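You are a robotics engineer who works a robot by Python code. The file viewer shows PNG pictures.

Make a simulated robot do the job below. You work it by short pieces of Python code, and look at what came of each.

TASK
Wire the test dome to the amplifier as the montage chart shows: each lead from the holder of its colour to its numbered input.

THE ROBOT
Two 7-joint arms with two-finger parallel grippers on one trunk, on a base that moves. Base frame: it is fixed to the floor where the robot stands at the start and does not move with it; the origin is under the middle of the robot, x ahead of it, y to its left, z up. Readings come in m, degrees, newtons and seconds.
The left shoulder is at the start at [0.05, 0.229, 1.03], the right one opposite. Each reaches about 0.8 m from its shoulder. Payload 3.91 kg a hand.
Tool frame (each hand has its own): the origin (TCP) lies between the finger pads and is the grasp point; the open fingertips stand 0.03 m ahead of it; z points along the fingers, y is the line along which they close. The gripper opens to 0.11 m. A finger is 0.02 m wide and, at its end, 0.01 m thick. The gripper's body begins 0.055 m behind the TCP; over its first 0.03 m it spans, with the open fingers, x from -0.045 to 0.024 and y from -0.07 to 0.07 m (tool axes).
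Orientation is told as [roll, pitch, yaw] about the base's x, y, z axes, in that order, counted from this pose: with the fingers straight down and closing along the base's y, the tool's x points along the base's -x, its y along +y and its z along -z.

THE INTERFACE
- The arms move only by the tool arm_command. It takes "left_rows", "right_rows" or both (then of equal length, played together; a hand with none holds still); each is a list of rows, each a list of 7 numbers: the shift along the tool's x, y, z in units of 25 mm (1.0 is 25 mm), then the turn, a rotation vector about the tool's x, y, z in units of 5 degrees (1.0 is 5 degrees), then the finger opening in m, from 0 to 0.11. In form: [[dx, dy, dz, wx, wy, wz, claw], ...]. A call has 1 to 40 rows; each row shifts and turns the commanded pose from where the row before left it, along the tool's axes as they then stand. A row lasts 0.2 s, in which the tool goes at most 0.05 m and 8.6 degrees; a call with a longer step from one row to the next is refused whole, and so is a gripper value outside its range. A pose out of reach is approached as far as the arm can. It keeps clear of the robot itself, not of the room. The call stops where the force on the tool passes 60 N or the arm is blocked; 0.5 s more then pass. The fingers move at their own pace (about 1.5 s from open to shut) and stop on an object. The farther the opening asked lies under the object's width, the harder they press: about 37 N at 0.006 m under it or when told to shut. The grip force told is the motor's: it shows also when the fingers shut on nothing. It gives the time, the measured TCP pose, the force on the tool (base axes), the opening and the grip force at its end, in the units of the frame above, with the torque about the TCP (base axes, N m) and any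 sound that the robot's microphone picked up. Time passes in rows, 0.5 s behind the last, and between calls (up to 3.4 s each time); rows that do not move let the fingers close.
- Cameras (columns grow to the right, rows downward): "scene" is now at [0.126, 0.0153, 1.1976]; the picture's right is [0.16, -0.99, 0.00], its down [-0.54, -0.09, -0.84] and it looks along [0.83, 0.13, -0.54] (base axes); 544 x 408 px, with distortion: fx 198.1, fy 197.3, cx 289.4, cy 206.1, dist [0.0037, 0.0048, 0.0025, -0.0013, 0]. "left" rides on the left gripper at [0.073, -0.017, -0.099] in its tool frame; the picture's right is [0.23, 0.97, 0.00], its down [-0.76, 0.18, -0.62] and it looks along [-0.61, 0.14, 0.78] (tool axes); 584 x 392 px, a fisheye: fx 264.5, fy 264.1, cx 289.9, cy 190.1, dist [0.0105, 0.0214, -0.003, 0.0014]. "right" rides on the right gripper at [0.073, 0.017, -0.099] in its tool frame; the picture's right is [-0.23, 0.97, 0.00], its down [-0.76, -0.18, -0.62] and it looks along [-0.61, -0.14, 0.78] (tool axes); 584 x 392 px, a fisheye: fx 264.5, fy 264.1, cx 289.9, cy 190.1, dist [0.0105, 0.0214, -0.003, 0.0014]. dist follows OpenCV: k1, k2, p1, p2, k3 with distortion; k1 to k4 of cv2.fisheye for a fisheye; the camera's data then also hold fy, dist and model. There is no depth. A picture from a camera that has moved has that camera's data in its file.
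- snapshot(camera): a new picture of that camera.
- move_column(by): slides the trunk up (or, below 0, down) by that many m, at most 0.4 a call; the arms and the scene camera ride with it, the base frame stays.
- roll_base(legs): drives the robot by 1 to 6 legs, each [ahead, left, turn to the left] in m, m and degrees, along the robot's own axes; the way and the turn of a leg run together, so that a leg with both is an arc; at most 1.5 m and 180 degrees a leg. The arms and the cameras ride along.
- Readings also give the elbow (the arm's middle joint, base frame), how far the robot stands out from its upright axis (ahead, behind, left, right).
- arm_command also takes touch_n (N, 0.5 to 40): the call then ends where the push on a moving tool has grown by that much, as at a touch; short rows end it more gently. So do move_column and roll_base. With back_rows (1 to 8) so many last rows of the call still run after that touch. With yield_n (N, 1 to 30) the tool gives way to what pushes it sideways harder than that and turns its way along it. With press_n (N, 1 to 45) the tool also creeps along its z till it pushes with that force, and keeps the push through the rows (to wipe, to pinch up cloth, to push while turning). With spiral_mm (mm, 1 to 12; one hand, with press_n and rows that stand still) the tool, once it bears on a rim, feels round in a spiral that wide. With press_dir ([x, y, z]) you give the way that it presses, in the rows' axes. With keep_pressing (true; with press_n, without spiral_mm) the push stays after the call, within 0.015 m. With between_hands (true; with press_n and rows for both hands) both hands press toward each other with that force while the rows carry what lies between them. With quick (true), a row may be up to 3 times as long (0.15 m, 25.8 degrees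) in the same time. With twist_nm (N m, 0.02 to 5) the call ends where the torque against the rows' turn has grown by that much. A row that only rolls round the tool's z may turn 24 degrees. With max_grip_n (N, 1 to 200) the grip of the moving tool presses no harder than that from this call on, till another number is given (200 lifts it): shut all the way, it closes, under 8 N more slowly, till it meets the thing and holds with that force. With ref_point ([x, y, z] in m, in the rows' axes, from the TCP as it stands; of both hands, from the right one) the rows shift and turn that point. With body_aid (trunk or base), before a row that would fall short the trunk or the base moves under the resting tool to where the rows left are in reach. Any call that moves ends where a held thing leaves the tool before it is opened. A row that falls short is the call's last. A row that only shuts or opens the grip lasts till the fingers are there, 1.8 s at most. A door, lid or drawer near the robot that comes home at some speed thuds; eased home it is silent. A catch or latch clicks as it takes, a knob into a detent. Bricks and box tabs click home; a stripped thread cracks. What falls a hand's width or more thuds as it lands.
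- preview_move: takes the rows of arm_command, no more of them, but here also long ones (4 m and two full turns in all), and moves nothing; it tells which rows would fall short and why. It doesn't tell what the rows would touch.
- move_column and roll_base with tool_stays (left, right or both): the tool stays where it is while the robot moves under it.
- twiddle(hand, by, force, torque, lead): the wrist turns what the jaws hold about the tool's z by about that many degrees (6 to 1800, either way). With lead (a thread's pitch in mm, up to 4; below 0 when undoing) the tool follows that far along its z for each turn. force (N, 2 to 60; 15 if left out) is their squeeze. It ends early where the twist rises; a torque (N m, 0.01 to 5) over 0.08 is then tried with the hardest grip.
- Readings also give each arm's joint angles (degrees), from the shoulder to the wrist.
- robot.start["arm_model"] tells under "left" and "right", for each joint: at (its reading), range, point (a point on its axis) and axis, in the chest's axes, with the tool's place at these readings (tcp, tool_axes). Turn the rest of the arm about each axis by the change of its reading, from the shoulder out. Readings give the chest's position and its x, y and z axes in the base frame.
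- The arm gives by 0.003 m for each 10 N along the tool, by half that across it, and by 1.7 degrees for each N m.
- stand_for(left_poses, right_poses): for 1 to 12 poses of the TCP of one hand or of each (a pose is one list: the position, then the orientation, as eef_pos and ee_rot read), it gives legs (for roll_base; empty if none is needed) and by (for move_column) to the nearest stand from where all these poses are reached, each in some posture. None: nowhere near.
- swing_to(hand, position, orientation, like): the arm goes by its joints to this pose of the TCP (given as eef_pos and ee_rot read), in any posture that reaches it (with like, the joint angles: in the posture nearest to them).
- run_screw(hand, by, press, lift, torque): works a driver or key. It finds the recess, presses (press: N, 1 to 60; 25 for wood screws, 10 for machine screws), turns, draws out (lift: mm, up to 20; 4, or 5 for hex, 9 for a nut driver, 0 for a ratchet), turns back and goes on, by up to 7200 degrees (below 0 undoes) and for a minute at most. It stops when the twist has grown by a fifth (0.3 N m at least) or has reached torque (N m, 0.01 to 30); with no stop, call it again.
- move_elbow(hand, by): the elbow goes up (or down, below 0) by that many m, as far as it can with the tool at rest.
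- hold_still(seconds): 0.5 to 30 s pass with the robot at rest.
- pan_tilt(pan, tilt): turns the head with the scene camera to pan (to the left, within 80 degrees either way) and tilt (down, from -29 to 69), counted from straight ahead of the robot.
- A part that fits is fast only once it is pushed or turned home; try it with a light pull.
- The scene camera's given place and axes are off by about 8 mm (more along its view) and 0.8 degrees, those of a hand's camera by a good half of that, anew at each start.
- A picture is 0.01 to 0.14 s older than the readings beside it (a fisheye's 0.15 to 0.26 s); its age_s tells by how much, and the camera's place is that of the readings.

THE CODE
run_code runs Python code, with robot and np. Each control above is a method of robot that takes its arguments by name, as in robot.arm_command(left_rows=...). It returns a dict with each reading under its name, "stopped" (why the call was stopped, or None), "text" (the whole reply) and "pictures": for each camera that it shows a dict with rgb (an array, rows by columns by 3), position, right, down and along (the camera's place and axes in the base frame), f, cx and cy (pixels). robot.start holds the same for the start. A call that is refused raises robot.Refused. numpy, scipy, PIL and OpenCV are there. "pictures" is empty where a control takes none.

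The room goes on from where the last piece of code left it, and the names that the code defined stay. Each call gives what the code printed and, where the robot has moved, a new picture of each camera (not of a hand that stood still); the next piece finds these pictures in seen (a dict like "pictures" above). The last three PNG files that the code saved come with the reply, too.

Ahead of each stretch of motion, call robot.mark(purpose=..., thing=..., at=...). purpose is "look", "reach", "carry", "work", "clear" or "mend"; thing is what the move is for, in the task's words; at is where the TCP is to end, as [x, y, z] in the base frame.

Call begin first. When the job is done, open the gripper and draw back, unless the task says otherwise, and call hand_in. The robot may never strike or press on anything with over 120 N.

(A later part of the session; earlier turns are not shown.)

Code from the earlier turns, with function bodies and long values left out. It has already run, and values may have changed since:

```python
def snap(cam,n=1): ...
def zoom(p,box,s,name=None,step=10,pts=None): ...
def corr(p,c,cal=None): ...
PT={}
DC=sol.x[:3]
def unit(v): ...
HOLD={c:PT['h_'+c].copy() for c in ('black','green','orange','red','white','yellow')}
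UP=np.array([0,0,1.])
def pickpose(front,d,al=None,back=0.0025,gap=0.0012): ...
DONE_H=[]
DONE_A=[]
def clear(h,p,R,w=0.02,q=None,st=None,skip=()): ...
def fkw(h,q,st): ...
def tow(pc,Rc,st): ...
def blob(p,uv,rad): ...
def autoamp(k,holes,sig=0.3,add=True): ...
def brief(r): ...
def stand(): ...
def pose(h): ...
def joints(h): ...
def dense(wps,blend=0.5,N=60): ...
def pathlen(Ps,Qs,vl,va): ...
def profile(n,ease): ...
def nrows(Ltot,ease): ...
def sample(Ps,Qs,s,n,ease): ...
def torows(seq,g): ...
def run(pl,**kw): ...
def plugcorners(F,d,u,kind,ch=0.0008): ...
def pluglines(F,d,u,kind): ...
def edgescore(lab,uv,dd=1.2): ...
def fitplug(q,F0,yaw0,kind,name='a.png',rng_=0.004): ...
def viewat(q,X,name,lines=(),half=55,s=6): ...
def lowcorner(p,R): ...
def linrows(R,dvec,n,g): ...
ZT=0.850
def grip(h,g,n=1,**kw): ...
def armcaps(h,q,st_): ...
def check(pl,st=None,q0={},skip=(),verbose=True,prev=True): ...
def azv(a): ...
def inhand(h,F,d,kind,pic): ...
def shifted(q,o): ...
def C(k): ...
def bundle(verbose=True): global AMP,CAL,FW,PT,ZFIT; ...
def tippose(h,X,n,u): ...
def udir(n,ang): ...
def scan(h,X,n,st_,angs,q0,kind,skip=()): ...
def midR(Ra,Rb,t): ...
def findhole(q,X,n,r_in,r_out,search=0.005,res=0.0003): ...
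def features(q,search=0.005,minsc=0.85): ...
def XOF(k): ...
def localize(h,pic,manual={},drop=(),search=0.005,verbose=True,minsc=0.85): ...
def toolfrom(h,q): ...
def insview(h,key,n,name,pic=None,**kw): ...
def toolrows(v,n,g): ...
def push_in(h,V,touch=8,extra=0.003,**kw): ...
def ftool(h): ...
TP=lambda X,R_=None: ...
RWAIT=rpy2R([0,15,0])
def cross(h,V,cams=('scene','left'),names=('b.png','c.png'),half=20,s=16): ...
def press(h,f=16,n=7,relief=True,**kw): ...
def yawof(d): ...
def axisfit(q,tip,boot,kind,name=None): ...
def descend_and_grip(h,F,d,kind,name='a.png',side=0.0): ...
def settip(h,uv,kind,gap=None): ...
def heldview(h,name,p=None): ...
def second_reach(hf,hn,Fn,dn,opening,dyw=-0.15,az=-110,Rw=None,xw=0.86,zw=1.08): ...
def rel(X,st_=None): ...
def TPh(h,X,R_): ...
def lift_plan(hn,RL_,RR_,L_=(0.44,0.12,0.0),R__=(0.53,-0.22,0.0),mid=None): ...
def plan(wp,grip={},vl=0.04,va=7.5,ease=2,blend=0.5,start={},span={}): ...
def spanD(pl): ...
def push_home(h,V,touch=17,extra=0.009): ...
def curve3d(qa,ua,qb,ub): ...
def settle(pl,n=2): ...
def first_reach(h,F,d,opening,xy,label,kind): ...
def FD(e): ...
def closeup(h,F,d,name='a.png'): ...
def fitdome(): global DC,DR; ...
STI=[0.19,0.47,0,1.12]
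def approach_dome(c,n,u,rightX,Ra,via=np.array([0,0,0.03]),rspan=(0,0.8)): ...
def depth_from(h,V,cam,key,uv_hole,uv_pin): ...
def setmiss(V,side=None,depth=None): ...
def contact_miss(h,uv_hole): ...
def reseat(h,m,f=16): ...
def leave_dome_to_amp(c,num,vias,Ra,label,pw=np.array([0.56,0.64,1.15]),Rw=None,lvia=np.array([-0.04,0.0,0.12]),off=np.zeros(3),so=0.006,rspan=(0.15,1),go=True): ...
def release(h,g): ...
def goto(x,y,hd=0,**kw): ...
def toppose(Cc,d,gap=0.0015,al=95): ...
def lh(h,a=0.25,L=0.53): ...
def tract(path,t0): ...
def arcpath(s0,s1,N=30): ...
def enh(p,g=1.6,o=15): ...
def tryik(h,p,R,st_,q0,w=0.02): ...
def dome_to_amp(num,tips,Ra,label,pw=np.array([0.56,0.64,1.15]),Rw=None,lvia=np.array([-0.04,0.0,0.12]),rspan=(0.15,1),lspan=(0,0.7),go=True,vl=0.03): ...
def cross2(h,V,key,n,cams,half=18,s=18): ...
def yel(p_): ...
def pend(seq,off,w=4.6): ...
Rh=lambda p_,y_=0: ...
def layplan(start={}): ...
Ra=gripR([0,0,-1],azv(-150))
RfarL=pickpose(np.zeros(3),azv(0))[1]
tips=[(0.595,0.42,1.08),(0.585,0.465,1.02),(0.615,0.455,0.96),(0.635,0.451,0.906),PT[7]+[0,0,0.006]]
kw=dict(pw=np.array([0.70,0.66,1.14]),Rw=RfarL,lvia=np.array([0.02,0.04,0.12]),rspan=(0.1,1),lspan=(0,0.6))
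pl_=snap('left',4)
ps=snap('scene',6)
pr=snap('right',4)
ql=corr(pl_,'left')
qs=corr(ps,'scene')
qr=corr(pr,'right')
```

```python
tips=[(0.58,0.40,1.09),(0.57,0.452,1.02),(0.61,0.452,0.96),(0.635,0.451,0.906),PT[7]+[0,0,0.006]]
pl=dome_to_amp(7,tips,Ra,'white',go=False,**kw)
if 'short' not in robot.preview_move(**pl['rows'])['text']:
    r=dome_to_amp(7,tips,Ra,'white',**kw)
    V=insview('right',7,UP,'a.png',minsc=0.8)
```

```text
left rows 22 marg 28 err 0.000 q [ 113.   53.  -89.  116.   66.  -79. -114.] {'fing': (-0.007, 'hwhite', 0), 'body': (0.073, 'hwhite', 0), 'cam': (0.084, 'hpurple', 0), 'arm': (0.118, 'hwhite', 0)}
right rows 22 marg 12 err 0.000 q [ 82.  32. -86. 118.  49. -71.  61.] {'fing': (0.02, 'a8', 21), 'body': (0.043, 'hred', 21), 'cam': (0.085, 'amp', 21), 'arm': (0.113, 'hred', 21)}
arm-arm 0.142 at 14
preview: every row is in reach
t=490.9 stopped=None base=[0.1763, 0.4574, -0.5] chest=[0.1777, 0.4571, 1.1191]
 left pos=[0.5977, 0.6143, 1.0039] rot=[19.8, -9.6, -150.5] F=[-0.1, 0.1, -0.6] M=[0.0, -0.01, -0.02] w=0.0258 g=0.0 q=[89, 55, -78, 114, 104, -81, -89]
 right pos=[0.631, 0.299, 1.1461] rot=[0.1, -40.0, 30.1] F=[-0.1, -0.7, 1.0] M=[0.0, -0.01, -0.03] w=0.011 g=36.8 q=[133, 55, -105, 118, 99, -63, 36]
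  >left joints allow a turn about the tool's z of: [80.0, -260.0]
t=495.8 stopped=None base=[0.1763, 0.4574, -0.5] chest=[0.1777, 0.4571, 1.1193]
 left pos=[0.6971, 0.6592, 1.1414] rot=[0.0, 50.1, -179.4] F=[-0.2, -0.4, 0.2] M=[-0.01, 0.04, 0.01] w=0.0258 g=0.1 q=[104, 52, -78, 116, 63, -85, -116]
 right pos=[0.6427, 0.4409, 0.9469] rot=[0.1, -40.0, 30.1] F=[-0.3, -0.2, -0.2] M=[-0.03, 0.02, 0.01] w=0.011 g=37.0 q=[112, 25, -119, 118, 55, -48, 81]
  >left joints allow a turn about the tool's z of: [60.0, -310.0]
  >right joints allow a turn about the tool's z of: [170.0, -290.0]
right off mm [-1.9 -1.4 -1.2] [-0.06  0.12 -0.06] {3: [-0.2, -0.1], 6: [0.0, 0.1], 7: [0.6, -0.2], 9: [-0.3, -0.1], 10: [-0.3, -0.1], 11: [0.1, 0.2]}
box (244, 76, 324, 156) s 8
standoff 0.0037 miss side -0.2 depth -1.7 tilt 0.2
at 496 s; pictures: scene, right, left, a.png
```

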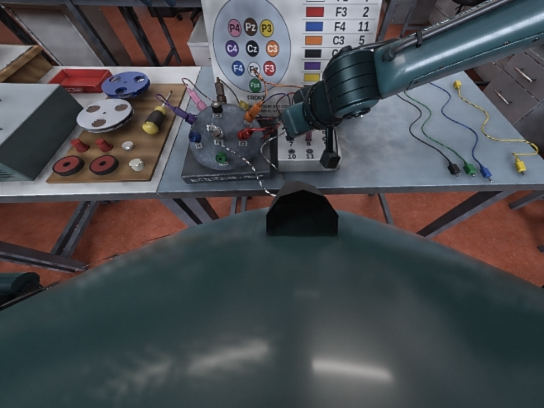

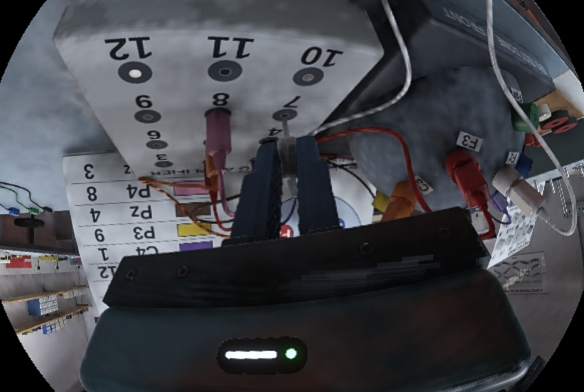

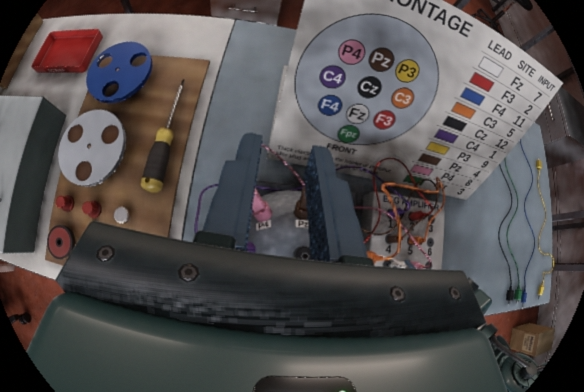

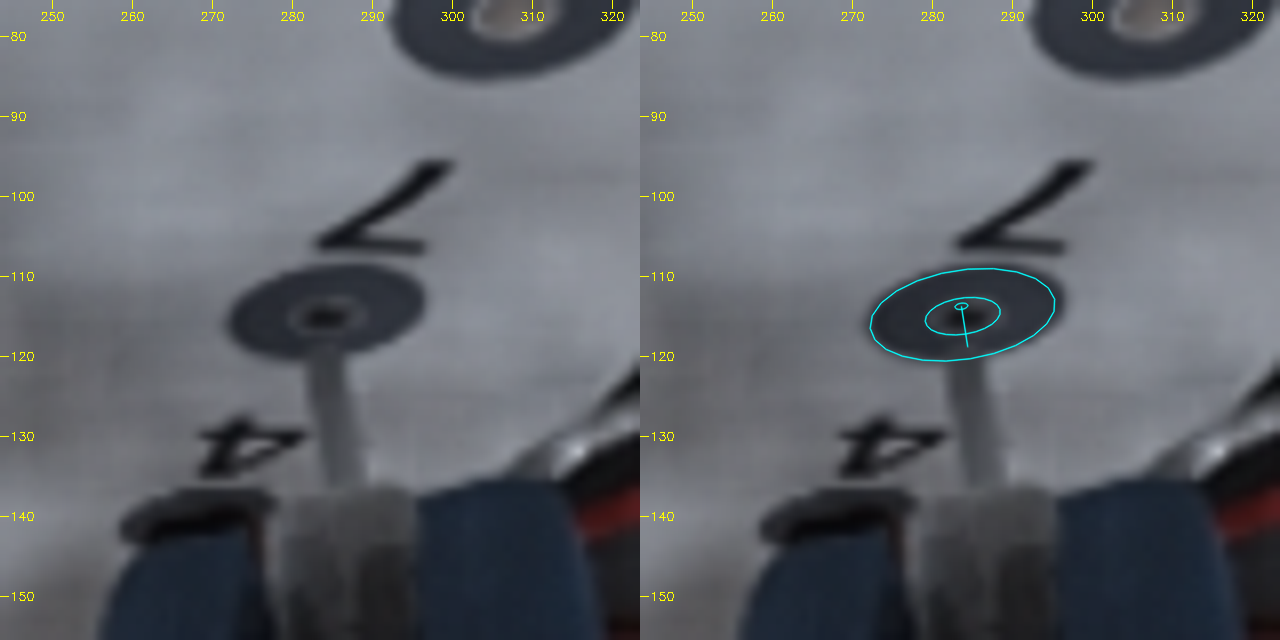

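```python
robot.mark(purpose="work",thing="white lead's plug into input 7",at=TPh('right',PT[7]-[0,0,0.014],Ra)[0].round(3).tolist())
r=push_home('right',V,touch=16,extra=0.012)
V2=insview('right',7,UP,'a.png',minsc=0.8,drop=(7,))
```

```text
t=500.3 stopped=stopped in row 20 (right hand): the force on the tool changed by as much as was asked; the commanded pose now lies on the row's line, as far along as the tool got base=[0.1763, 0.4574, -0.5] chest=[0.1775, 0.4566, 1.1197]
 left pos=[0.6967, 0.6595, 1.1417] rot=[0.0, 50.1, -179.4] F=[0.6, -0.8, 0.0] M=[0.0, 0.0, 0.0] w=0.0258 g=0.1 q=[104, 52, -78, 116, 63, -85, -116]
 right pos=[0.6431, 0.4404, 0.9284] rot=[0.4, -40.4, 30.4] F=[-1.7, 1.6, 3.2] M=[0.14, 0.01, 0.06] w=0.011 g=37.1 q=[109, 25, -120, 118, 51, -48, 83]
  >right joints allow a turn about the tool's z of: [170.0, -290.0]
  >heard: snap
  >stopped in row 20 (right hand): the force on the tool changed by as much as was asked; the commanded pose now lies on the row's line, as far along as the tool got
force along pin 3.2 side 2.3 depth 0.6
right off mm [-0.6 -2.3 -1.8] [-0.04  0.09 -0.12] {3: [-0.4, -0.1], 6: [0.2, 0.1], 9: [0.0, -0.1], 11: [-0.1, -0.1]}
box (246, 88, 326, 168) s 8
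standoff -0.0136 miss side 0.1 depth -0.3 tilt 0.4
at 500 s; pictures: scene, right, a.png
```

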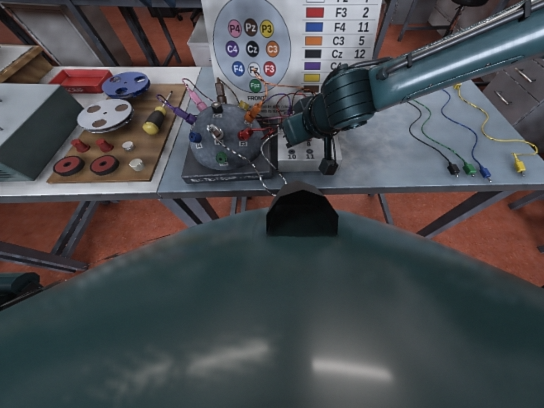

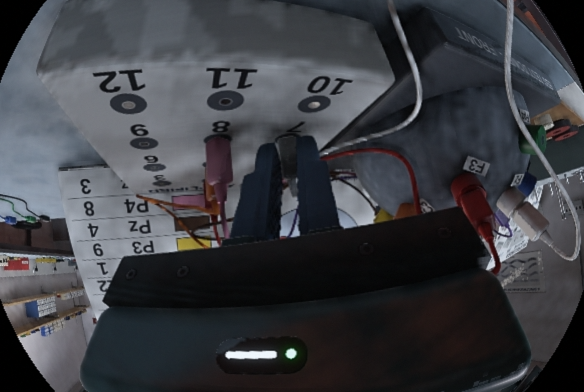

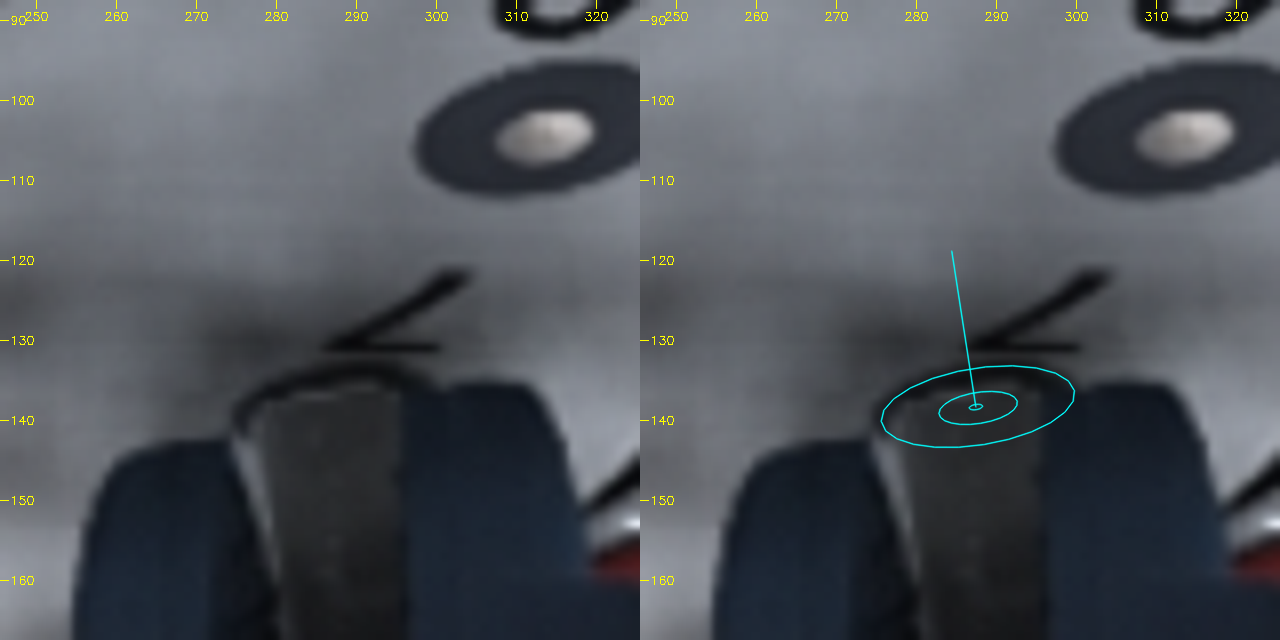

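```python
DONE_A.append(7)
robot.mark(purpose="clear",thing="white lead's plug",at=[0.56,0.27,1.13])
r=release('right',0.022); p,R=pose('right')
pl=plan({'right':[(p-R[:,2]*0.06+[0,0,0.01],R),(np.array([0.595,0.36,1.07]),midR(R,RWAIT,0.4)),(np.array([0.56,0.27,1.13]),RWAIT)]},grip={'right':0.024},vl=0.035,va=8)
e=check(pl)
STY=[0.29,-0.145,0,1.12]; Ff=np.array([0.995,-0.11,ZT+0.007]); Fn=np.array([0.598,-0.11,ZT+0.0055])
tryik('left',*pickpose(Ff,azv(0)),STY,joints('left'),0.024); tryik('right',*pickpose(Fn,azv(180)),STY,e['right'],0.024)
```

```text
t=501.3 stopped=None base=[0.1763, 0.4574, -0.5] chest=[0.1779, 0.4564, 1.1199]
 left pos=[0.6971, 0.6591, 1.1415] rot=[0.0, 50.1, -179.4] F=[-0.4, -0.8, 0.0] M=[0.0, -0.01, 0.02] w=0.0258 g=0.0 q=[104, 52, -78, 117, 63, -85, -116]
 right pos=[0.6432, 0.4402, 0.9283] rot=[0.4, -40.4, 30.4] F=[-0.3, -1.0, -0.1] M=[0.0, -0.01, 0.02] w=0.0218 g=0.0 q=[109, 25, -120, 118, 50, -48, 83]
  >right joints allow a turn about the tool's z of: [170.0, -290.0]
right rows 12 marg 9 err 0.000 q [ 126.   41. -103.   98.  131. -106.   58.] {'fing': (0.004, 'a7', 0), 'body': (0.042, 'hred', 0), 'cam': (0.082, 'amp', 0), 'arm': (0.112, 'hred', 0)}
arm-arm 0.153 at 4
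preview: every row is in reach
left [ 0.962 -0.11   0.878] [  0.  50. 180.] [  74.   12.  -86.   68.   28.  -61. -108.] 0.000 0.0 m 35.0 {'fing': (0.001, 'table'), 'body': (0.029, 'table'), 'cam': (0.128, 'table'), 'arm': (0.075, 'table')}
right [ 0.631 -0.11   0.878] [ 0. 50. -0.] [  78.    4.  -95.   70.  127. -101.   68.] 0.000 0.0 m 14.0 {'fing': (0.001, 'table'), 'body': (0.029, 'table'), 'cam': (0.128, 'table'), 'arm': (0.075, 'table')}
at 501 s; pictures: scene, right
```

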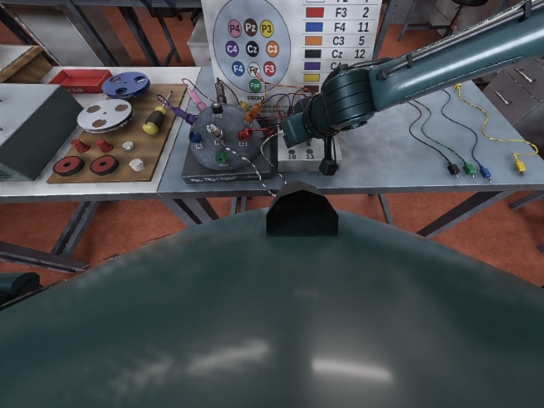

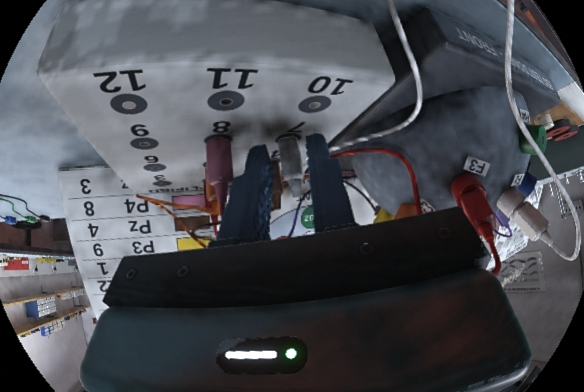

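```python
r=run(pl)
ps=snap('scene',4); zoom(enh(ps,1.4,5),(175,60,355,205),8,'b.png')
pg,Rg=pickpose(Ff,azv(0))
robot.mark(purpose="reach",thing="yellow lead's electrode",at=pg.round(3).tolist())
r=goto(*STY[:3])
pl_=snap('left',4); ql=corr(pl_,'left'); viewat(enh(ql,1.3),Ff-azv(0)*0.012,'a.png',pluglines(Ff,azv(0),UP,'thick'),half=25,s=14)
```

```text
t=504.2 stopped=None base=[0.1763, 0.4574, -0.5] chest=[0.1779, 0.4565, 1.1193]
 left pos=[0.6971, 0.6593, 1.1414] rot=[0.0, 50.1, -179.4] F=[-0.4, 0.6, 0.2] M=[0.02, 0.01, -0.04] w=0.0258 g=0.1 q=[104, 52, -78, 116, 63, -85, -116]
 right pos=[0.5596, 0.2721, 1.1293] rot=[-0.5, 15.1, -0.8] F=[0.2, -0.3, -0.9] M=[0.03, -0.01, 0.0] w=0.0238 g=0.1 q=[134, 39, -113, 97, 135, -102, 54]
  >right joints allow a turn about the tool's z of: [130.0, -230.0]
t=510.0 stopped=None base=[0.2916, -0.1368, 0.7] chest=[0.2918, -0.1378, 1.1185]
 left pos=[0.8082, 0.0758, 1.1414] rot=[0.0, 50.0, -178.1] F=[0.3, -0.3, 0.5] M=[0.02, -0.03, -0.01] w=0.0258 g=0.1 q=[104, 52, -78, 116, 63, -85, -116]
 right pos=[0.6783, -0.3134, 1.1291] rot=[-0.4, 15.1, 0.4] F=[0.4, -0.2, 0.6] M=[-0.01, 0.03, -0.02] w=0.0238 g=0.0 q=[134, 39, -113, 97, 135, -102, 54]
box (351, 120, 401, 170) s 14
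at 510 s; pictures: scene, right, left, b.png, a.png
```

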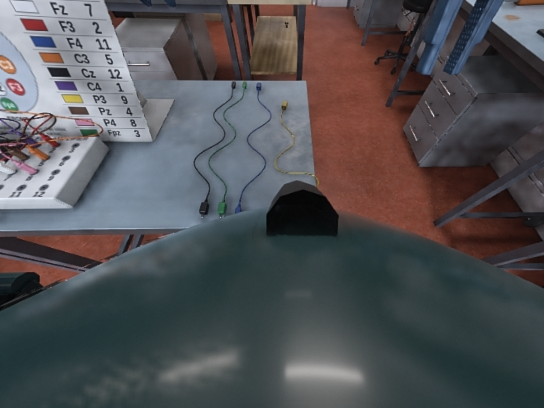

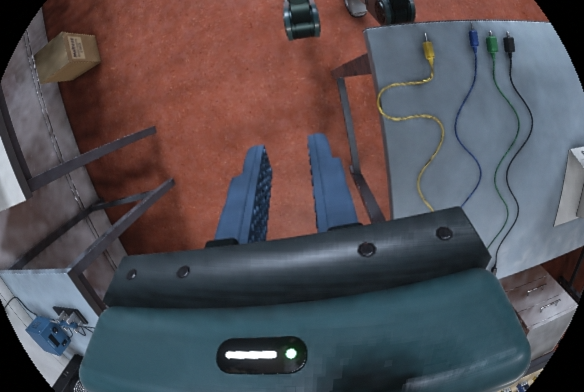

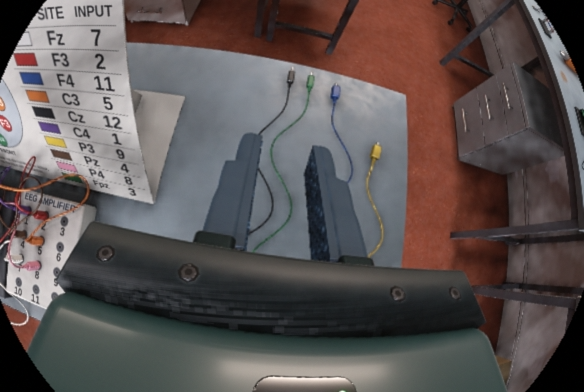

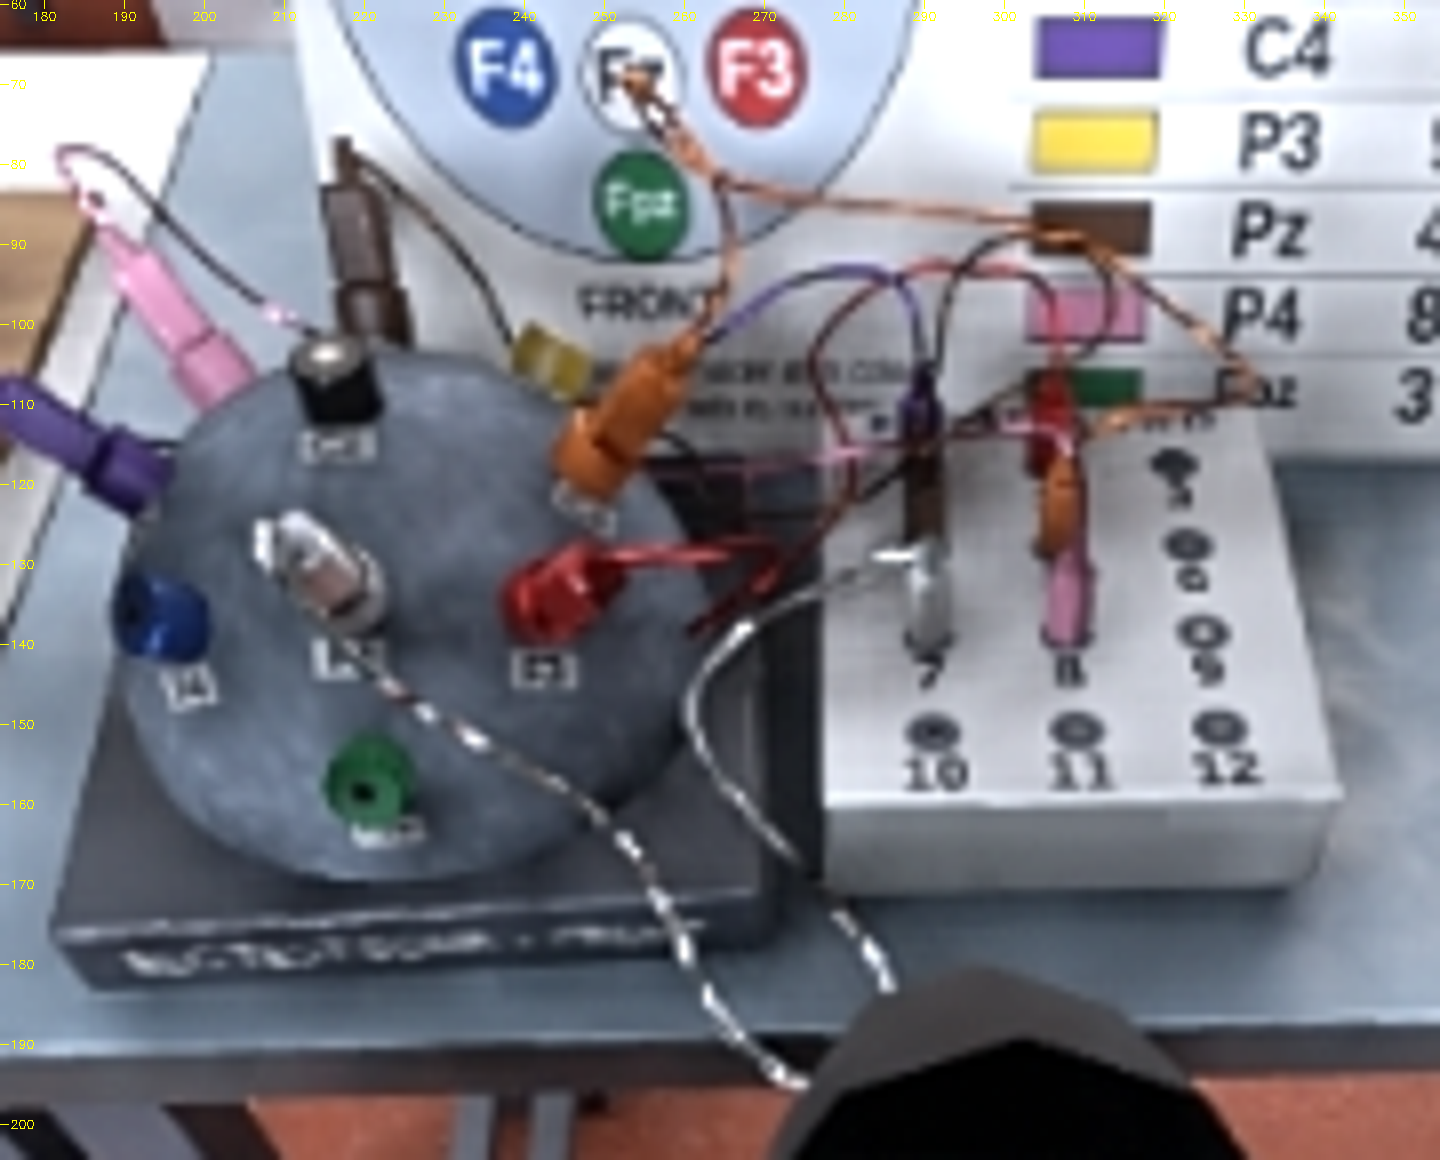

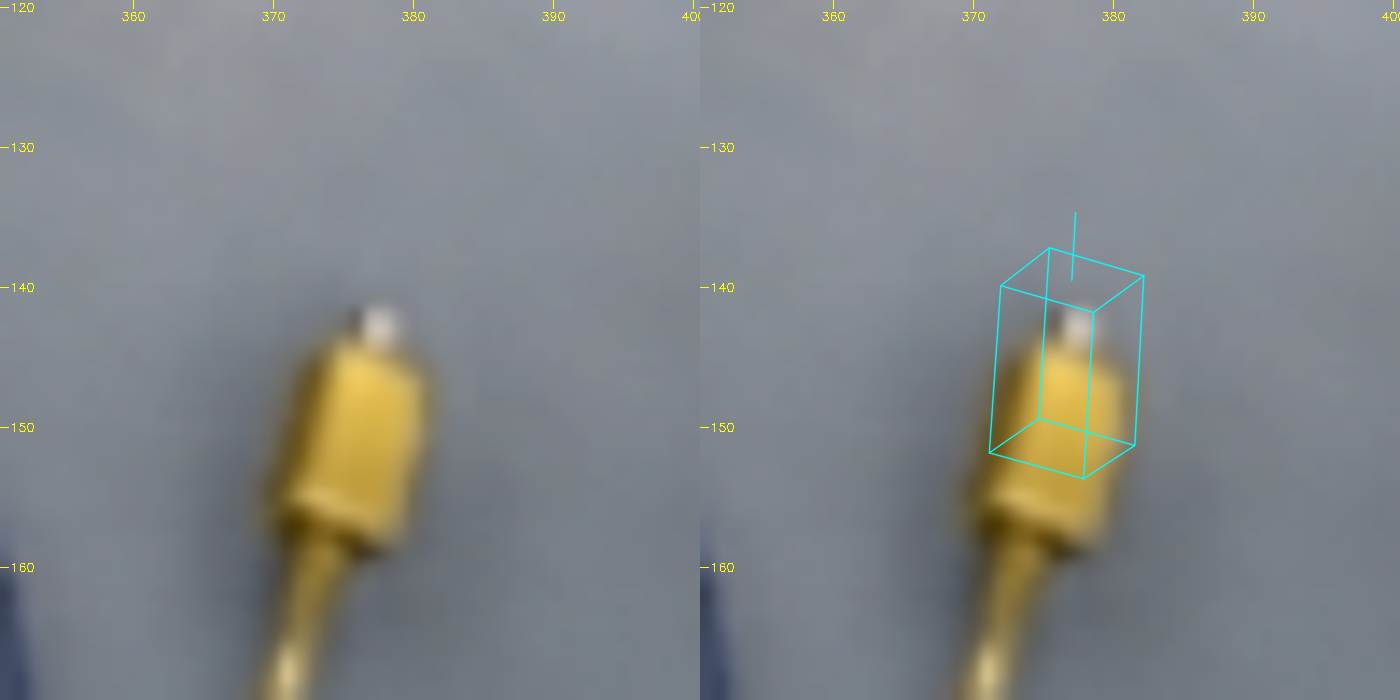

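```python
F,d=axisfit(ql,(377.6,141),(372.3,163),'thick'); pg,Rg=pickpose(F,d); p,R=pose('left')
pl=plan({'left':[(pg+np.array([-0.03,0.03,0.09]),Rg),(pg+np.array([-0.003,0,0.028]),Rg)]},grip={'left':0.026},vl=0.035); e=check(pl)
robot.mark(purpose="reach",thing="yellow lead's electrode",at=pg.round(3).tolist())
r=run(settle(pl,1)); pic=closeup('left',F,d)
```

```text
plug front [ 0.9826 -0.1097  0.857 ] yaw -9.7 len 0.0456
left rows 12 marg 28 err 0.000 q [  79.   17.  -90.   76.   36.  -56. -114.] {'fing': (0.029, 'table', 11), 'body': (0.057, 'table', 11), 'cam': (0.156, 'table', 11), 'arm': (0.103, 'table', 11)}
arm-arm 0.170 at 7
preview: every row is in reach
t=512.7 stopped=None base=[0.2917, -0.137, 0.7] chest=[0.2918, -0.1383, 1.1185]
 left pos=[0.9492, -0.104, 0.9056] rot=[-0.5, 49.8, 170.2] F=[0.2, 0.5, 1.2] M=[0.01, -0.01, -0.01] w=0.0258 g=0.1 q=[80, 16, -91, 76, 36, -56, -114]
 right pos=[0.6784, -0.3138, 1.1291] rot=[-0.4, 15.1, 0.5] F=[0.4, -0.2, 0.8] M=[0.04, -0.01, 0.02] w=0.0238 g=0.1 q=[134, 39, -113, 97, 135, -102, 54]
  >left joints allow a turn about the tool's z of: [100.0, -280.0]
at 513 s; pictures: scene, left, a.png
```

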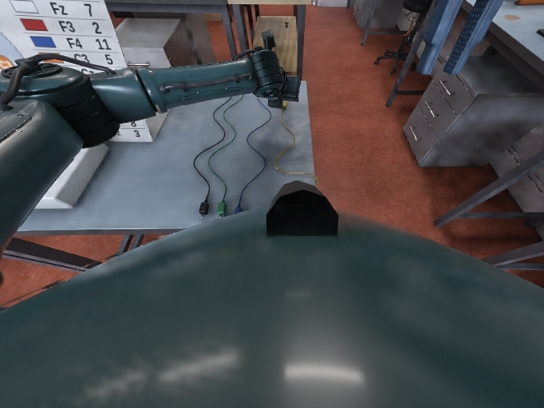

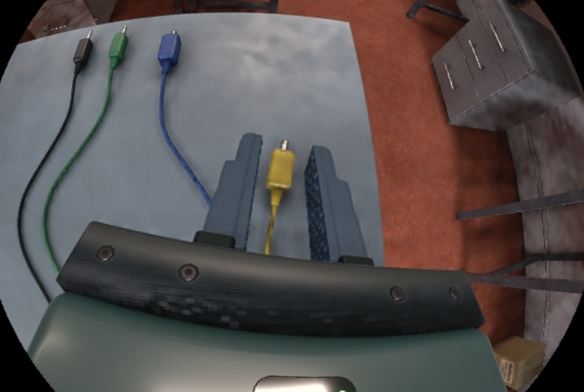

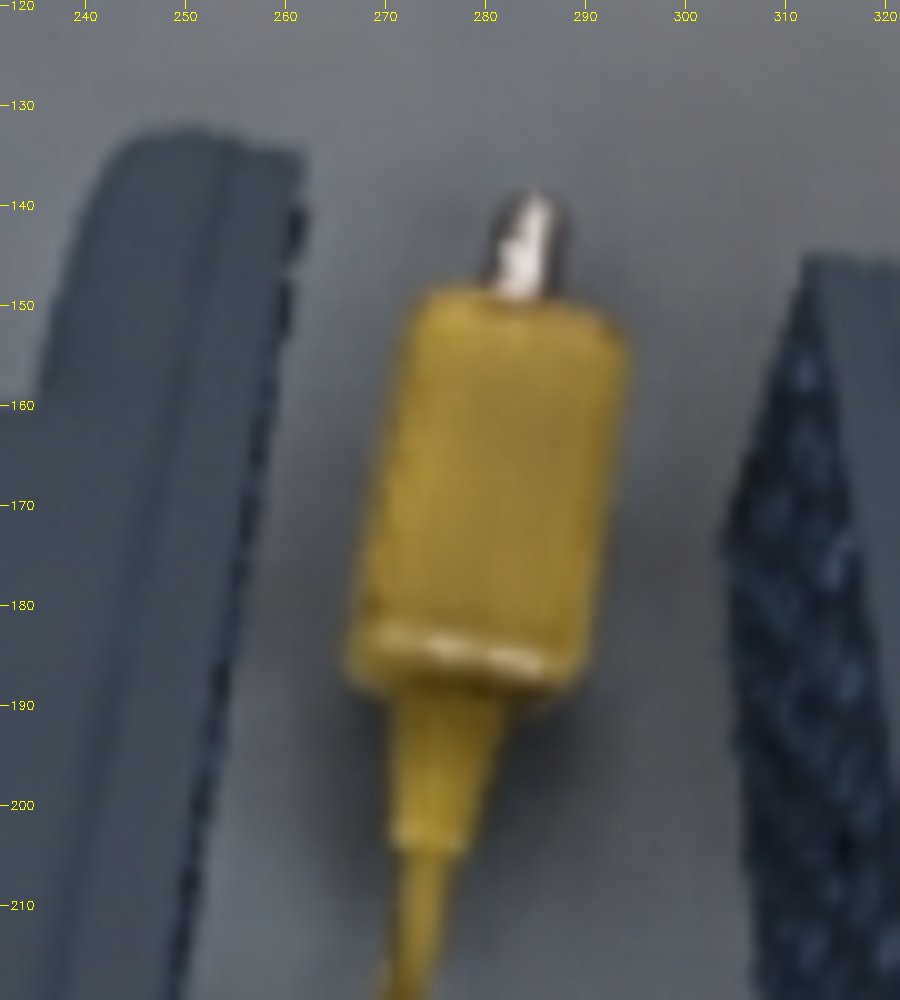

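```python
F,d=axisfit(corr(pic,'left'),(285.2,138.5),(274.2,204.3),'thick')
descend_and_grip('left',F,d,'thick')
c='yellow'; n=unit(HOLD[c]-DC); print(n)
scan('left',HOLD[c],n,STI,range(-80,100,20),np.array([110,30,-100,90,100,-80,0.]),'thick',('h'+c,))
pr=snap('right',4); qr=corr(pr,'right'); viewat(enh(qr,1.3),Fn-azv(180)*0.012,'b.png',pluglines(Fn,azv(180),UP,'slim'),half=25,s=14)
```

```text
plug front [ 0.9833 -0.1114  0.857 ] yaw -10.2 len 0.0457
t=516.3 stopped=None base=[0.2917, -0.137, 0.7] chest=[0.2918, -0.1382, 1.1185]
 left pos=[0.9497, -0.1069, 0.8777] rot=[0.2, 49.9, 169.9] F=[-0.6, -0.6, -0.3] M=[0.0, -0.02, 0.02] w=0.0258 g=0.0 q=[77, 16, -92, 74, 34, -52, -113]
 right pos=[0.6784, -0.3138, 1.1291] rot=[-0.4, 15.1, 0.4] F=[-0.4, 0.4, -0.2] M=[0.04, 0.03, 0.01] w=0.0238 g=0.1 q=[134, 39, -113, 97, 135, -102, 54]
  >left joints allow a turn about the tool's z of: [100.0, -270.0]
  >a touch in row 12; it went on from row 15
low corner z 0.8501
t=517.3 stopped=None base=[0.2917, -0.137, 0.7] chest=[0.2918, -0.1382, 1.1185]
 left pos=[0.9497, -0.1083, 0.879] rot=[0.2, 49.9, 169.9] F=[-0.9, -0.2, -0.1] M=[0.03, -0.02, -0.03] w=0.0136 g=36.9 q=[77, 16, -92, 73, 34, -52, -113]
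 right pos=[0.6783, -0.3138, 1.1291] rot=[-0.4, 15.1, 0.5] F=[0.1, -0.1, 0.5] M=[0.01, 0.0, 0.02] w=0.0238 g=0.1 q=[134, 39, -113, 97, 135, -102, 54]
  >left joints allow a turn about the tool's z of: [100.0, -270.0]
left tip [0.0099 0.0001 0.0466] front [0.0035 0.0001 0.039 ]
[ 0.541  -0.4534  0.7084]
-40 q [  95.   10.  -94.   41.  119. -106.  -36.] m9 wrist [0.82 0.6  1.16] cam [0.74 0.65 1.08] {'fing': (0.016, 'dome'), 'body': (0.038, 'hbrown'), 'cam': (0.069, 'hbrown'), 'arm': (0.086, 'hbrown')}
-20 q [ 99.  16. -97.  59. 113. -97. -11.] m18 wrist [0.77 0.58 1.17] cam [0.7  0.62 1.09] {'fing': (0.016, 'dome'), 'body': (0.041, 'hbrown'), 'cam': (0.079, 'hbrown'), 'arm': (0.093, 'hbrown')}
0 q [ 103.   16. -100.   69.  105.  -93.   12.] m22 wrist [0.74 0.54 1.18] cam [0.66 0.58 1.1 ] {'fing': (0.016, 'dome'), 'body': (0.049, 'hbrown'), 'cam': (0.097, 'hbrown'), 'arm': (0.104, 'hbrown')}
20 q [ 106.   12. -106.   73.   99.  -94.   33.] m21 wrist [0.71 0.5  1.17] cam [0.64 0.54 1.09] {'fing': (0.016, 'dome'), 'body': (0.046, 'horange'), 'cam': (0.084, 'horange'), 'arm': (0.102, 'horange')}
40 q [ 109.    5. -112.   72.   96.  -97.   52.] m18 wrist [0.7  0.46 1.16] cam [0.63 0.5  1.07] {'fing': (0.016, 'dome'), 'body': (0.04, 'horange'), 'cam': (0.073, 'horange'), 'arm': (0.091, 'horange')}
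60 q [ 107.   -4. -116.   64.   93. -105.   67.] m10 wrist [0.7  0.41 1.13] cam [0.64 0.46 1.04] {'fing': (0.016, 'dome'), 'body': (0.039, 'horange'), 'cam': (0.068, 'horange'), 'arm': (0.085, 'horange')}
80 q [ 102.  -14. -121.   50.   90. -114.   77.] m1 wrist [0.71 0.38 1.1 ] cam [0.66 0.42 1.  ] {'fing': (0.016, 'dome'), 'body': (0.03, 'a1'), 'cam': (0.042, 'a8'), 'arm': (0.087, 'horange')}
box (402, 26, 452, 76) s 14
at 517 s; pictures: scene, left, a.png, b.png
```

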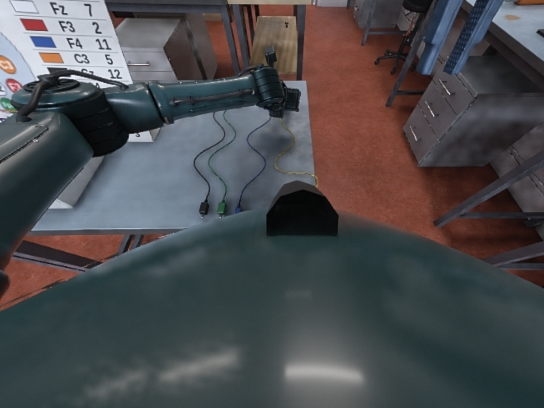

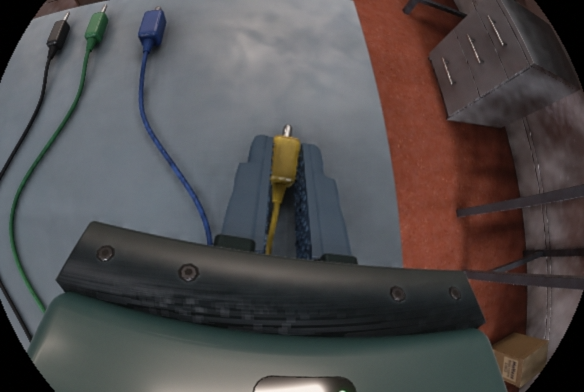

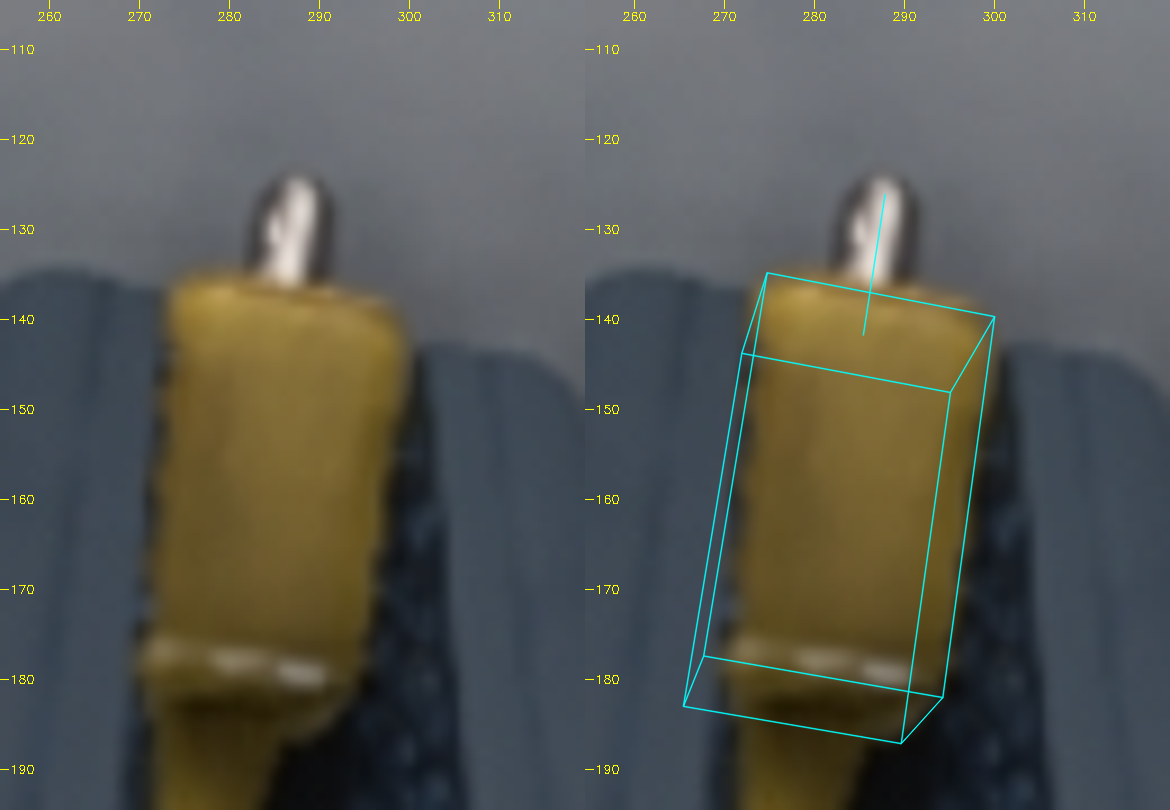

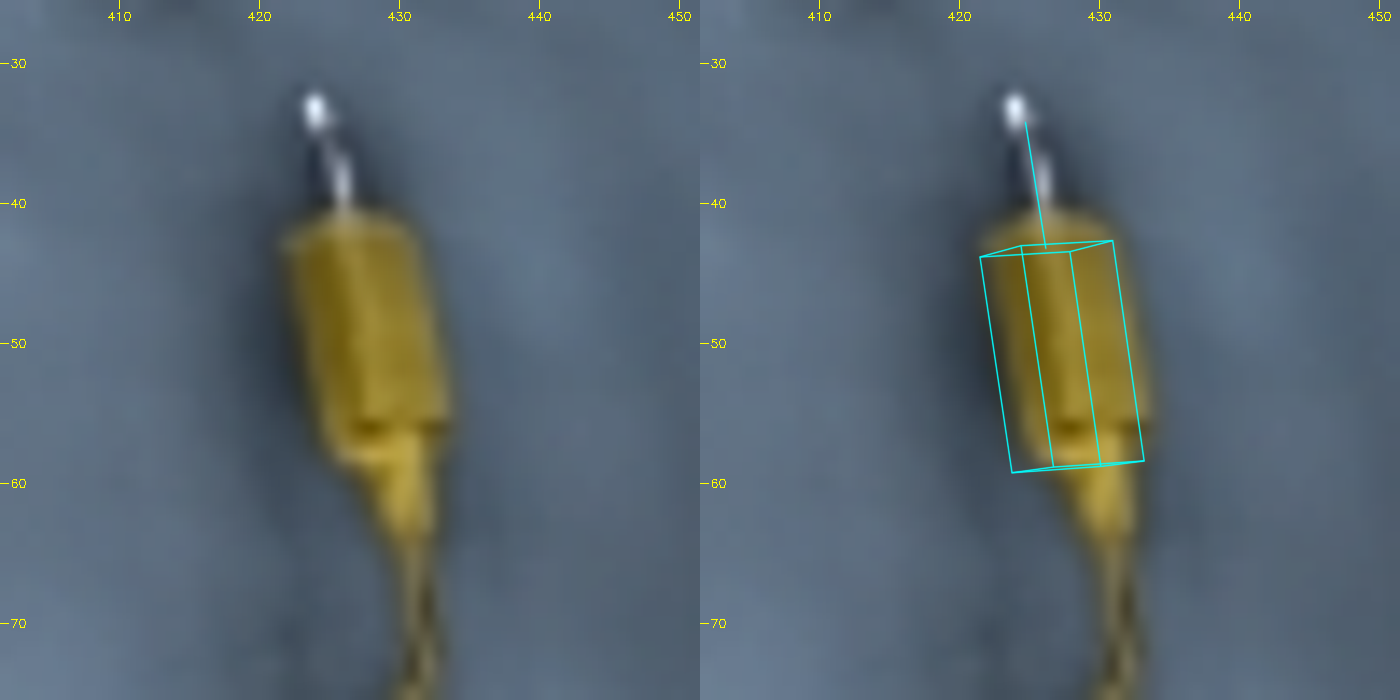

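```python
import inspect
print(brief(robot.hold_still.__name__) if False else '')
print(pose('left'));print(pose('right'));print(stand())
```

```text
(array([ 0.9507, -0.1071,  0.8771]), array([[ 0.6335, -0.1797,  0.7526],
       [-0.1131, -0.9837, -0.1398],
       [ 0.7654,  0.0035, -0.6435]]))
(array([ 0.6785, -0.3158,  1.1307]), array([[-0.9658, -0.0103, -0.259 ],
       [-0.0078,  0.9999, -0.0106],
       [ 0.2591, -0.0082, -0.9658]]))
[0.2918, -0.1382, np.float64(0.773523381803979), 1.1185]
at 517 s; pictures: none, as the robot has not moved
```

```python
import builtins
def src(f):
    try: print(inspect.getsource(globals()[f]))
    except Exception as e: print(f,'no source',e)
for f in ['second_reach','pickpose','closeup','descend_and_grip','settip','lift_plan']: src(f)
```

```text
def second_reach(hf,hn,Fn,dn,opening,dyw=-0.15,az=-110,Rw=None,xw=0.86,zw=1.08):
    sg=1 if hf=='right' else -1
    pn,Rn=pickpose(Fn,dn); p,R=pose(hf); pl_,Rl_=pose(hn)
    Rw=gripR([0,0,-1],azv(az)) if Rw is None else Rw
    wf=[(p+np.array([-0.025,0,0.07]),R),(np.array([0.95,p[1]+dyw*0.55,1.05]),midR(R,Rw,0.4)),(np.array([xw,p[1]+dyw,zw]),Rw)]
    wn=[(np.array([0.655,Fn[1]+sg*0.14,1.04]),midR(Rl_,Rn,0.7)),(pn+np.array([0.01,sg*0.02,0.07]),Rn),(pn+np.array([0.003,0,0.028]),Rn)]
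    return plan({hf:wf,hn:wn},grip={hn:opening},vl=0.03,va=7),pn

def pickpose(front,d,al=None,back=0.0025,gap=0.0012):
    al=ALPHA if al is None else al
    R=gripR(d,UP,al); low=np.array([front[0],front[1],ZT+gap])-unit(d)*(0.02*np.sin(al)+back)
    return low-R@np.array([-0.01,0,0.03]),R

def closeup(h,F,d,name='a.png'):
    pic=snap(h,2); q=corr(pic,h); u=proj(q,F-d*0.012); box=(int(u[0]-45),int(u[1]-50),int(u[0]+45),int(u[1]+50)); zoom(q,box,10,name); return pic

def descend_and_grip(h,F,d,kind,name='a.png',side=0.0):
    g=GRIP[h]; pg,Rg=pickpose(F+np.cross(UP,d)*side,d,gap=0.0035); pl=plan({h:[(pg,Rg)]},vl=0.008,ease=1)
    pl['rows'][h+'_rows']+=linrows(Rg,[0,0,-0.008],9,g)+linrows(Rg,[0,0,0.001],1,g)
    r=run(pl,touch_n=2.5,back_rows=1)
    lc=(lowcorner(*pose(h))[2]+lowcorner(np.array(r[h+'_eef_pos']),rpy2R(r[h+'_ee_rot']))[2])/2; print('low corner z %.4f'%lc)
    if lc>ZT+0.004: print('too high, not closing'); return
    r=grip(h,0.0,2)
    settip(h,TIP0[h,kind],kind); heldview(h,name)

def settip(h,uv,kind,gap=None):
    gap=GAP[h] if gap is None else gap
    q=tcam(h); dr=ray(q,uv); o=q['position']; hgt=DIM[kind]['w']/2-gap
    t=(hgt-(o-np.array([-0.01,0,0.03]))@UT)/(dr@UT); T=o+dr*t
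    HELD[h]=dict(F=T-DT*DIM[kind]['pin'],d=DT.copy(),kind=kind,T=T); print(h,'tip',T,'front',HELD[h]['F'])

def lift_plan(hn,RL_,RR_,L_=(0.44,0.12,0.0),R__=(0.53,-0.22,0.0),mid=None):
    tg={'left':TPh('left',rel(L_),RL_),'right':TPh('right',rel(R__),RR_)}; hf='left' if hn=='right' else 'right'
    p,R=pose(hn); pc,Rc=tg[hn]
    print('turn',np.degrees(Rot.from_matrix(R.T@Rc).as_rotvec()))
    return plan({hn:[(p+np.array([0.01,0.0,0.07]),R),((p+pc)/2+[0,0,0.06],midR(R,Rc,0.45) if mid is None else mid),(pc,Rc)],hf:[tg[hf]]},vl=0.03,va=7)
at 517 s; pictures: none, as the robot has not moved
```

```python
ps=snap('scene',3) if True else None
print(type(ps), ps.keys() if isinstance(ps,dict) else '')
from PIL import Image
im=Image.fromarray(np.clip(ps['rgb'],0,255).astype(np.uint8)).resize((1088,816),Image.LANCZOS); im.save('a.png')
pr=snap('right',3); Image.fromarray(np.clip(pr['rgb'],0,255).astype(np.uint8)).resize((1168,784),Image.LANCZOS).save('b.png')
pl_=snap('left',3); Image.fromarray(np.clip(pl_['rgb'],0,255).astype(np.uint8)).resize((1168,784),Image.LANCZOS).save('c.png')
```

```text
<class 'dict'> dict_keys(['position', 'right', 'down', 'along', 'f', 'cx', 'cy', 'fy', 'dist', 'model', 'age_s', 'rgb'])
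at 517 s; pictures: a.png, b.png, c.png
```

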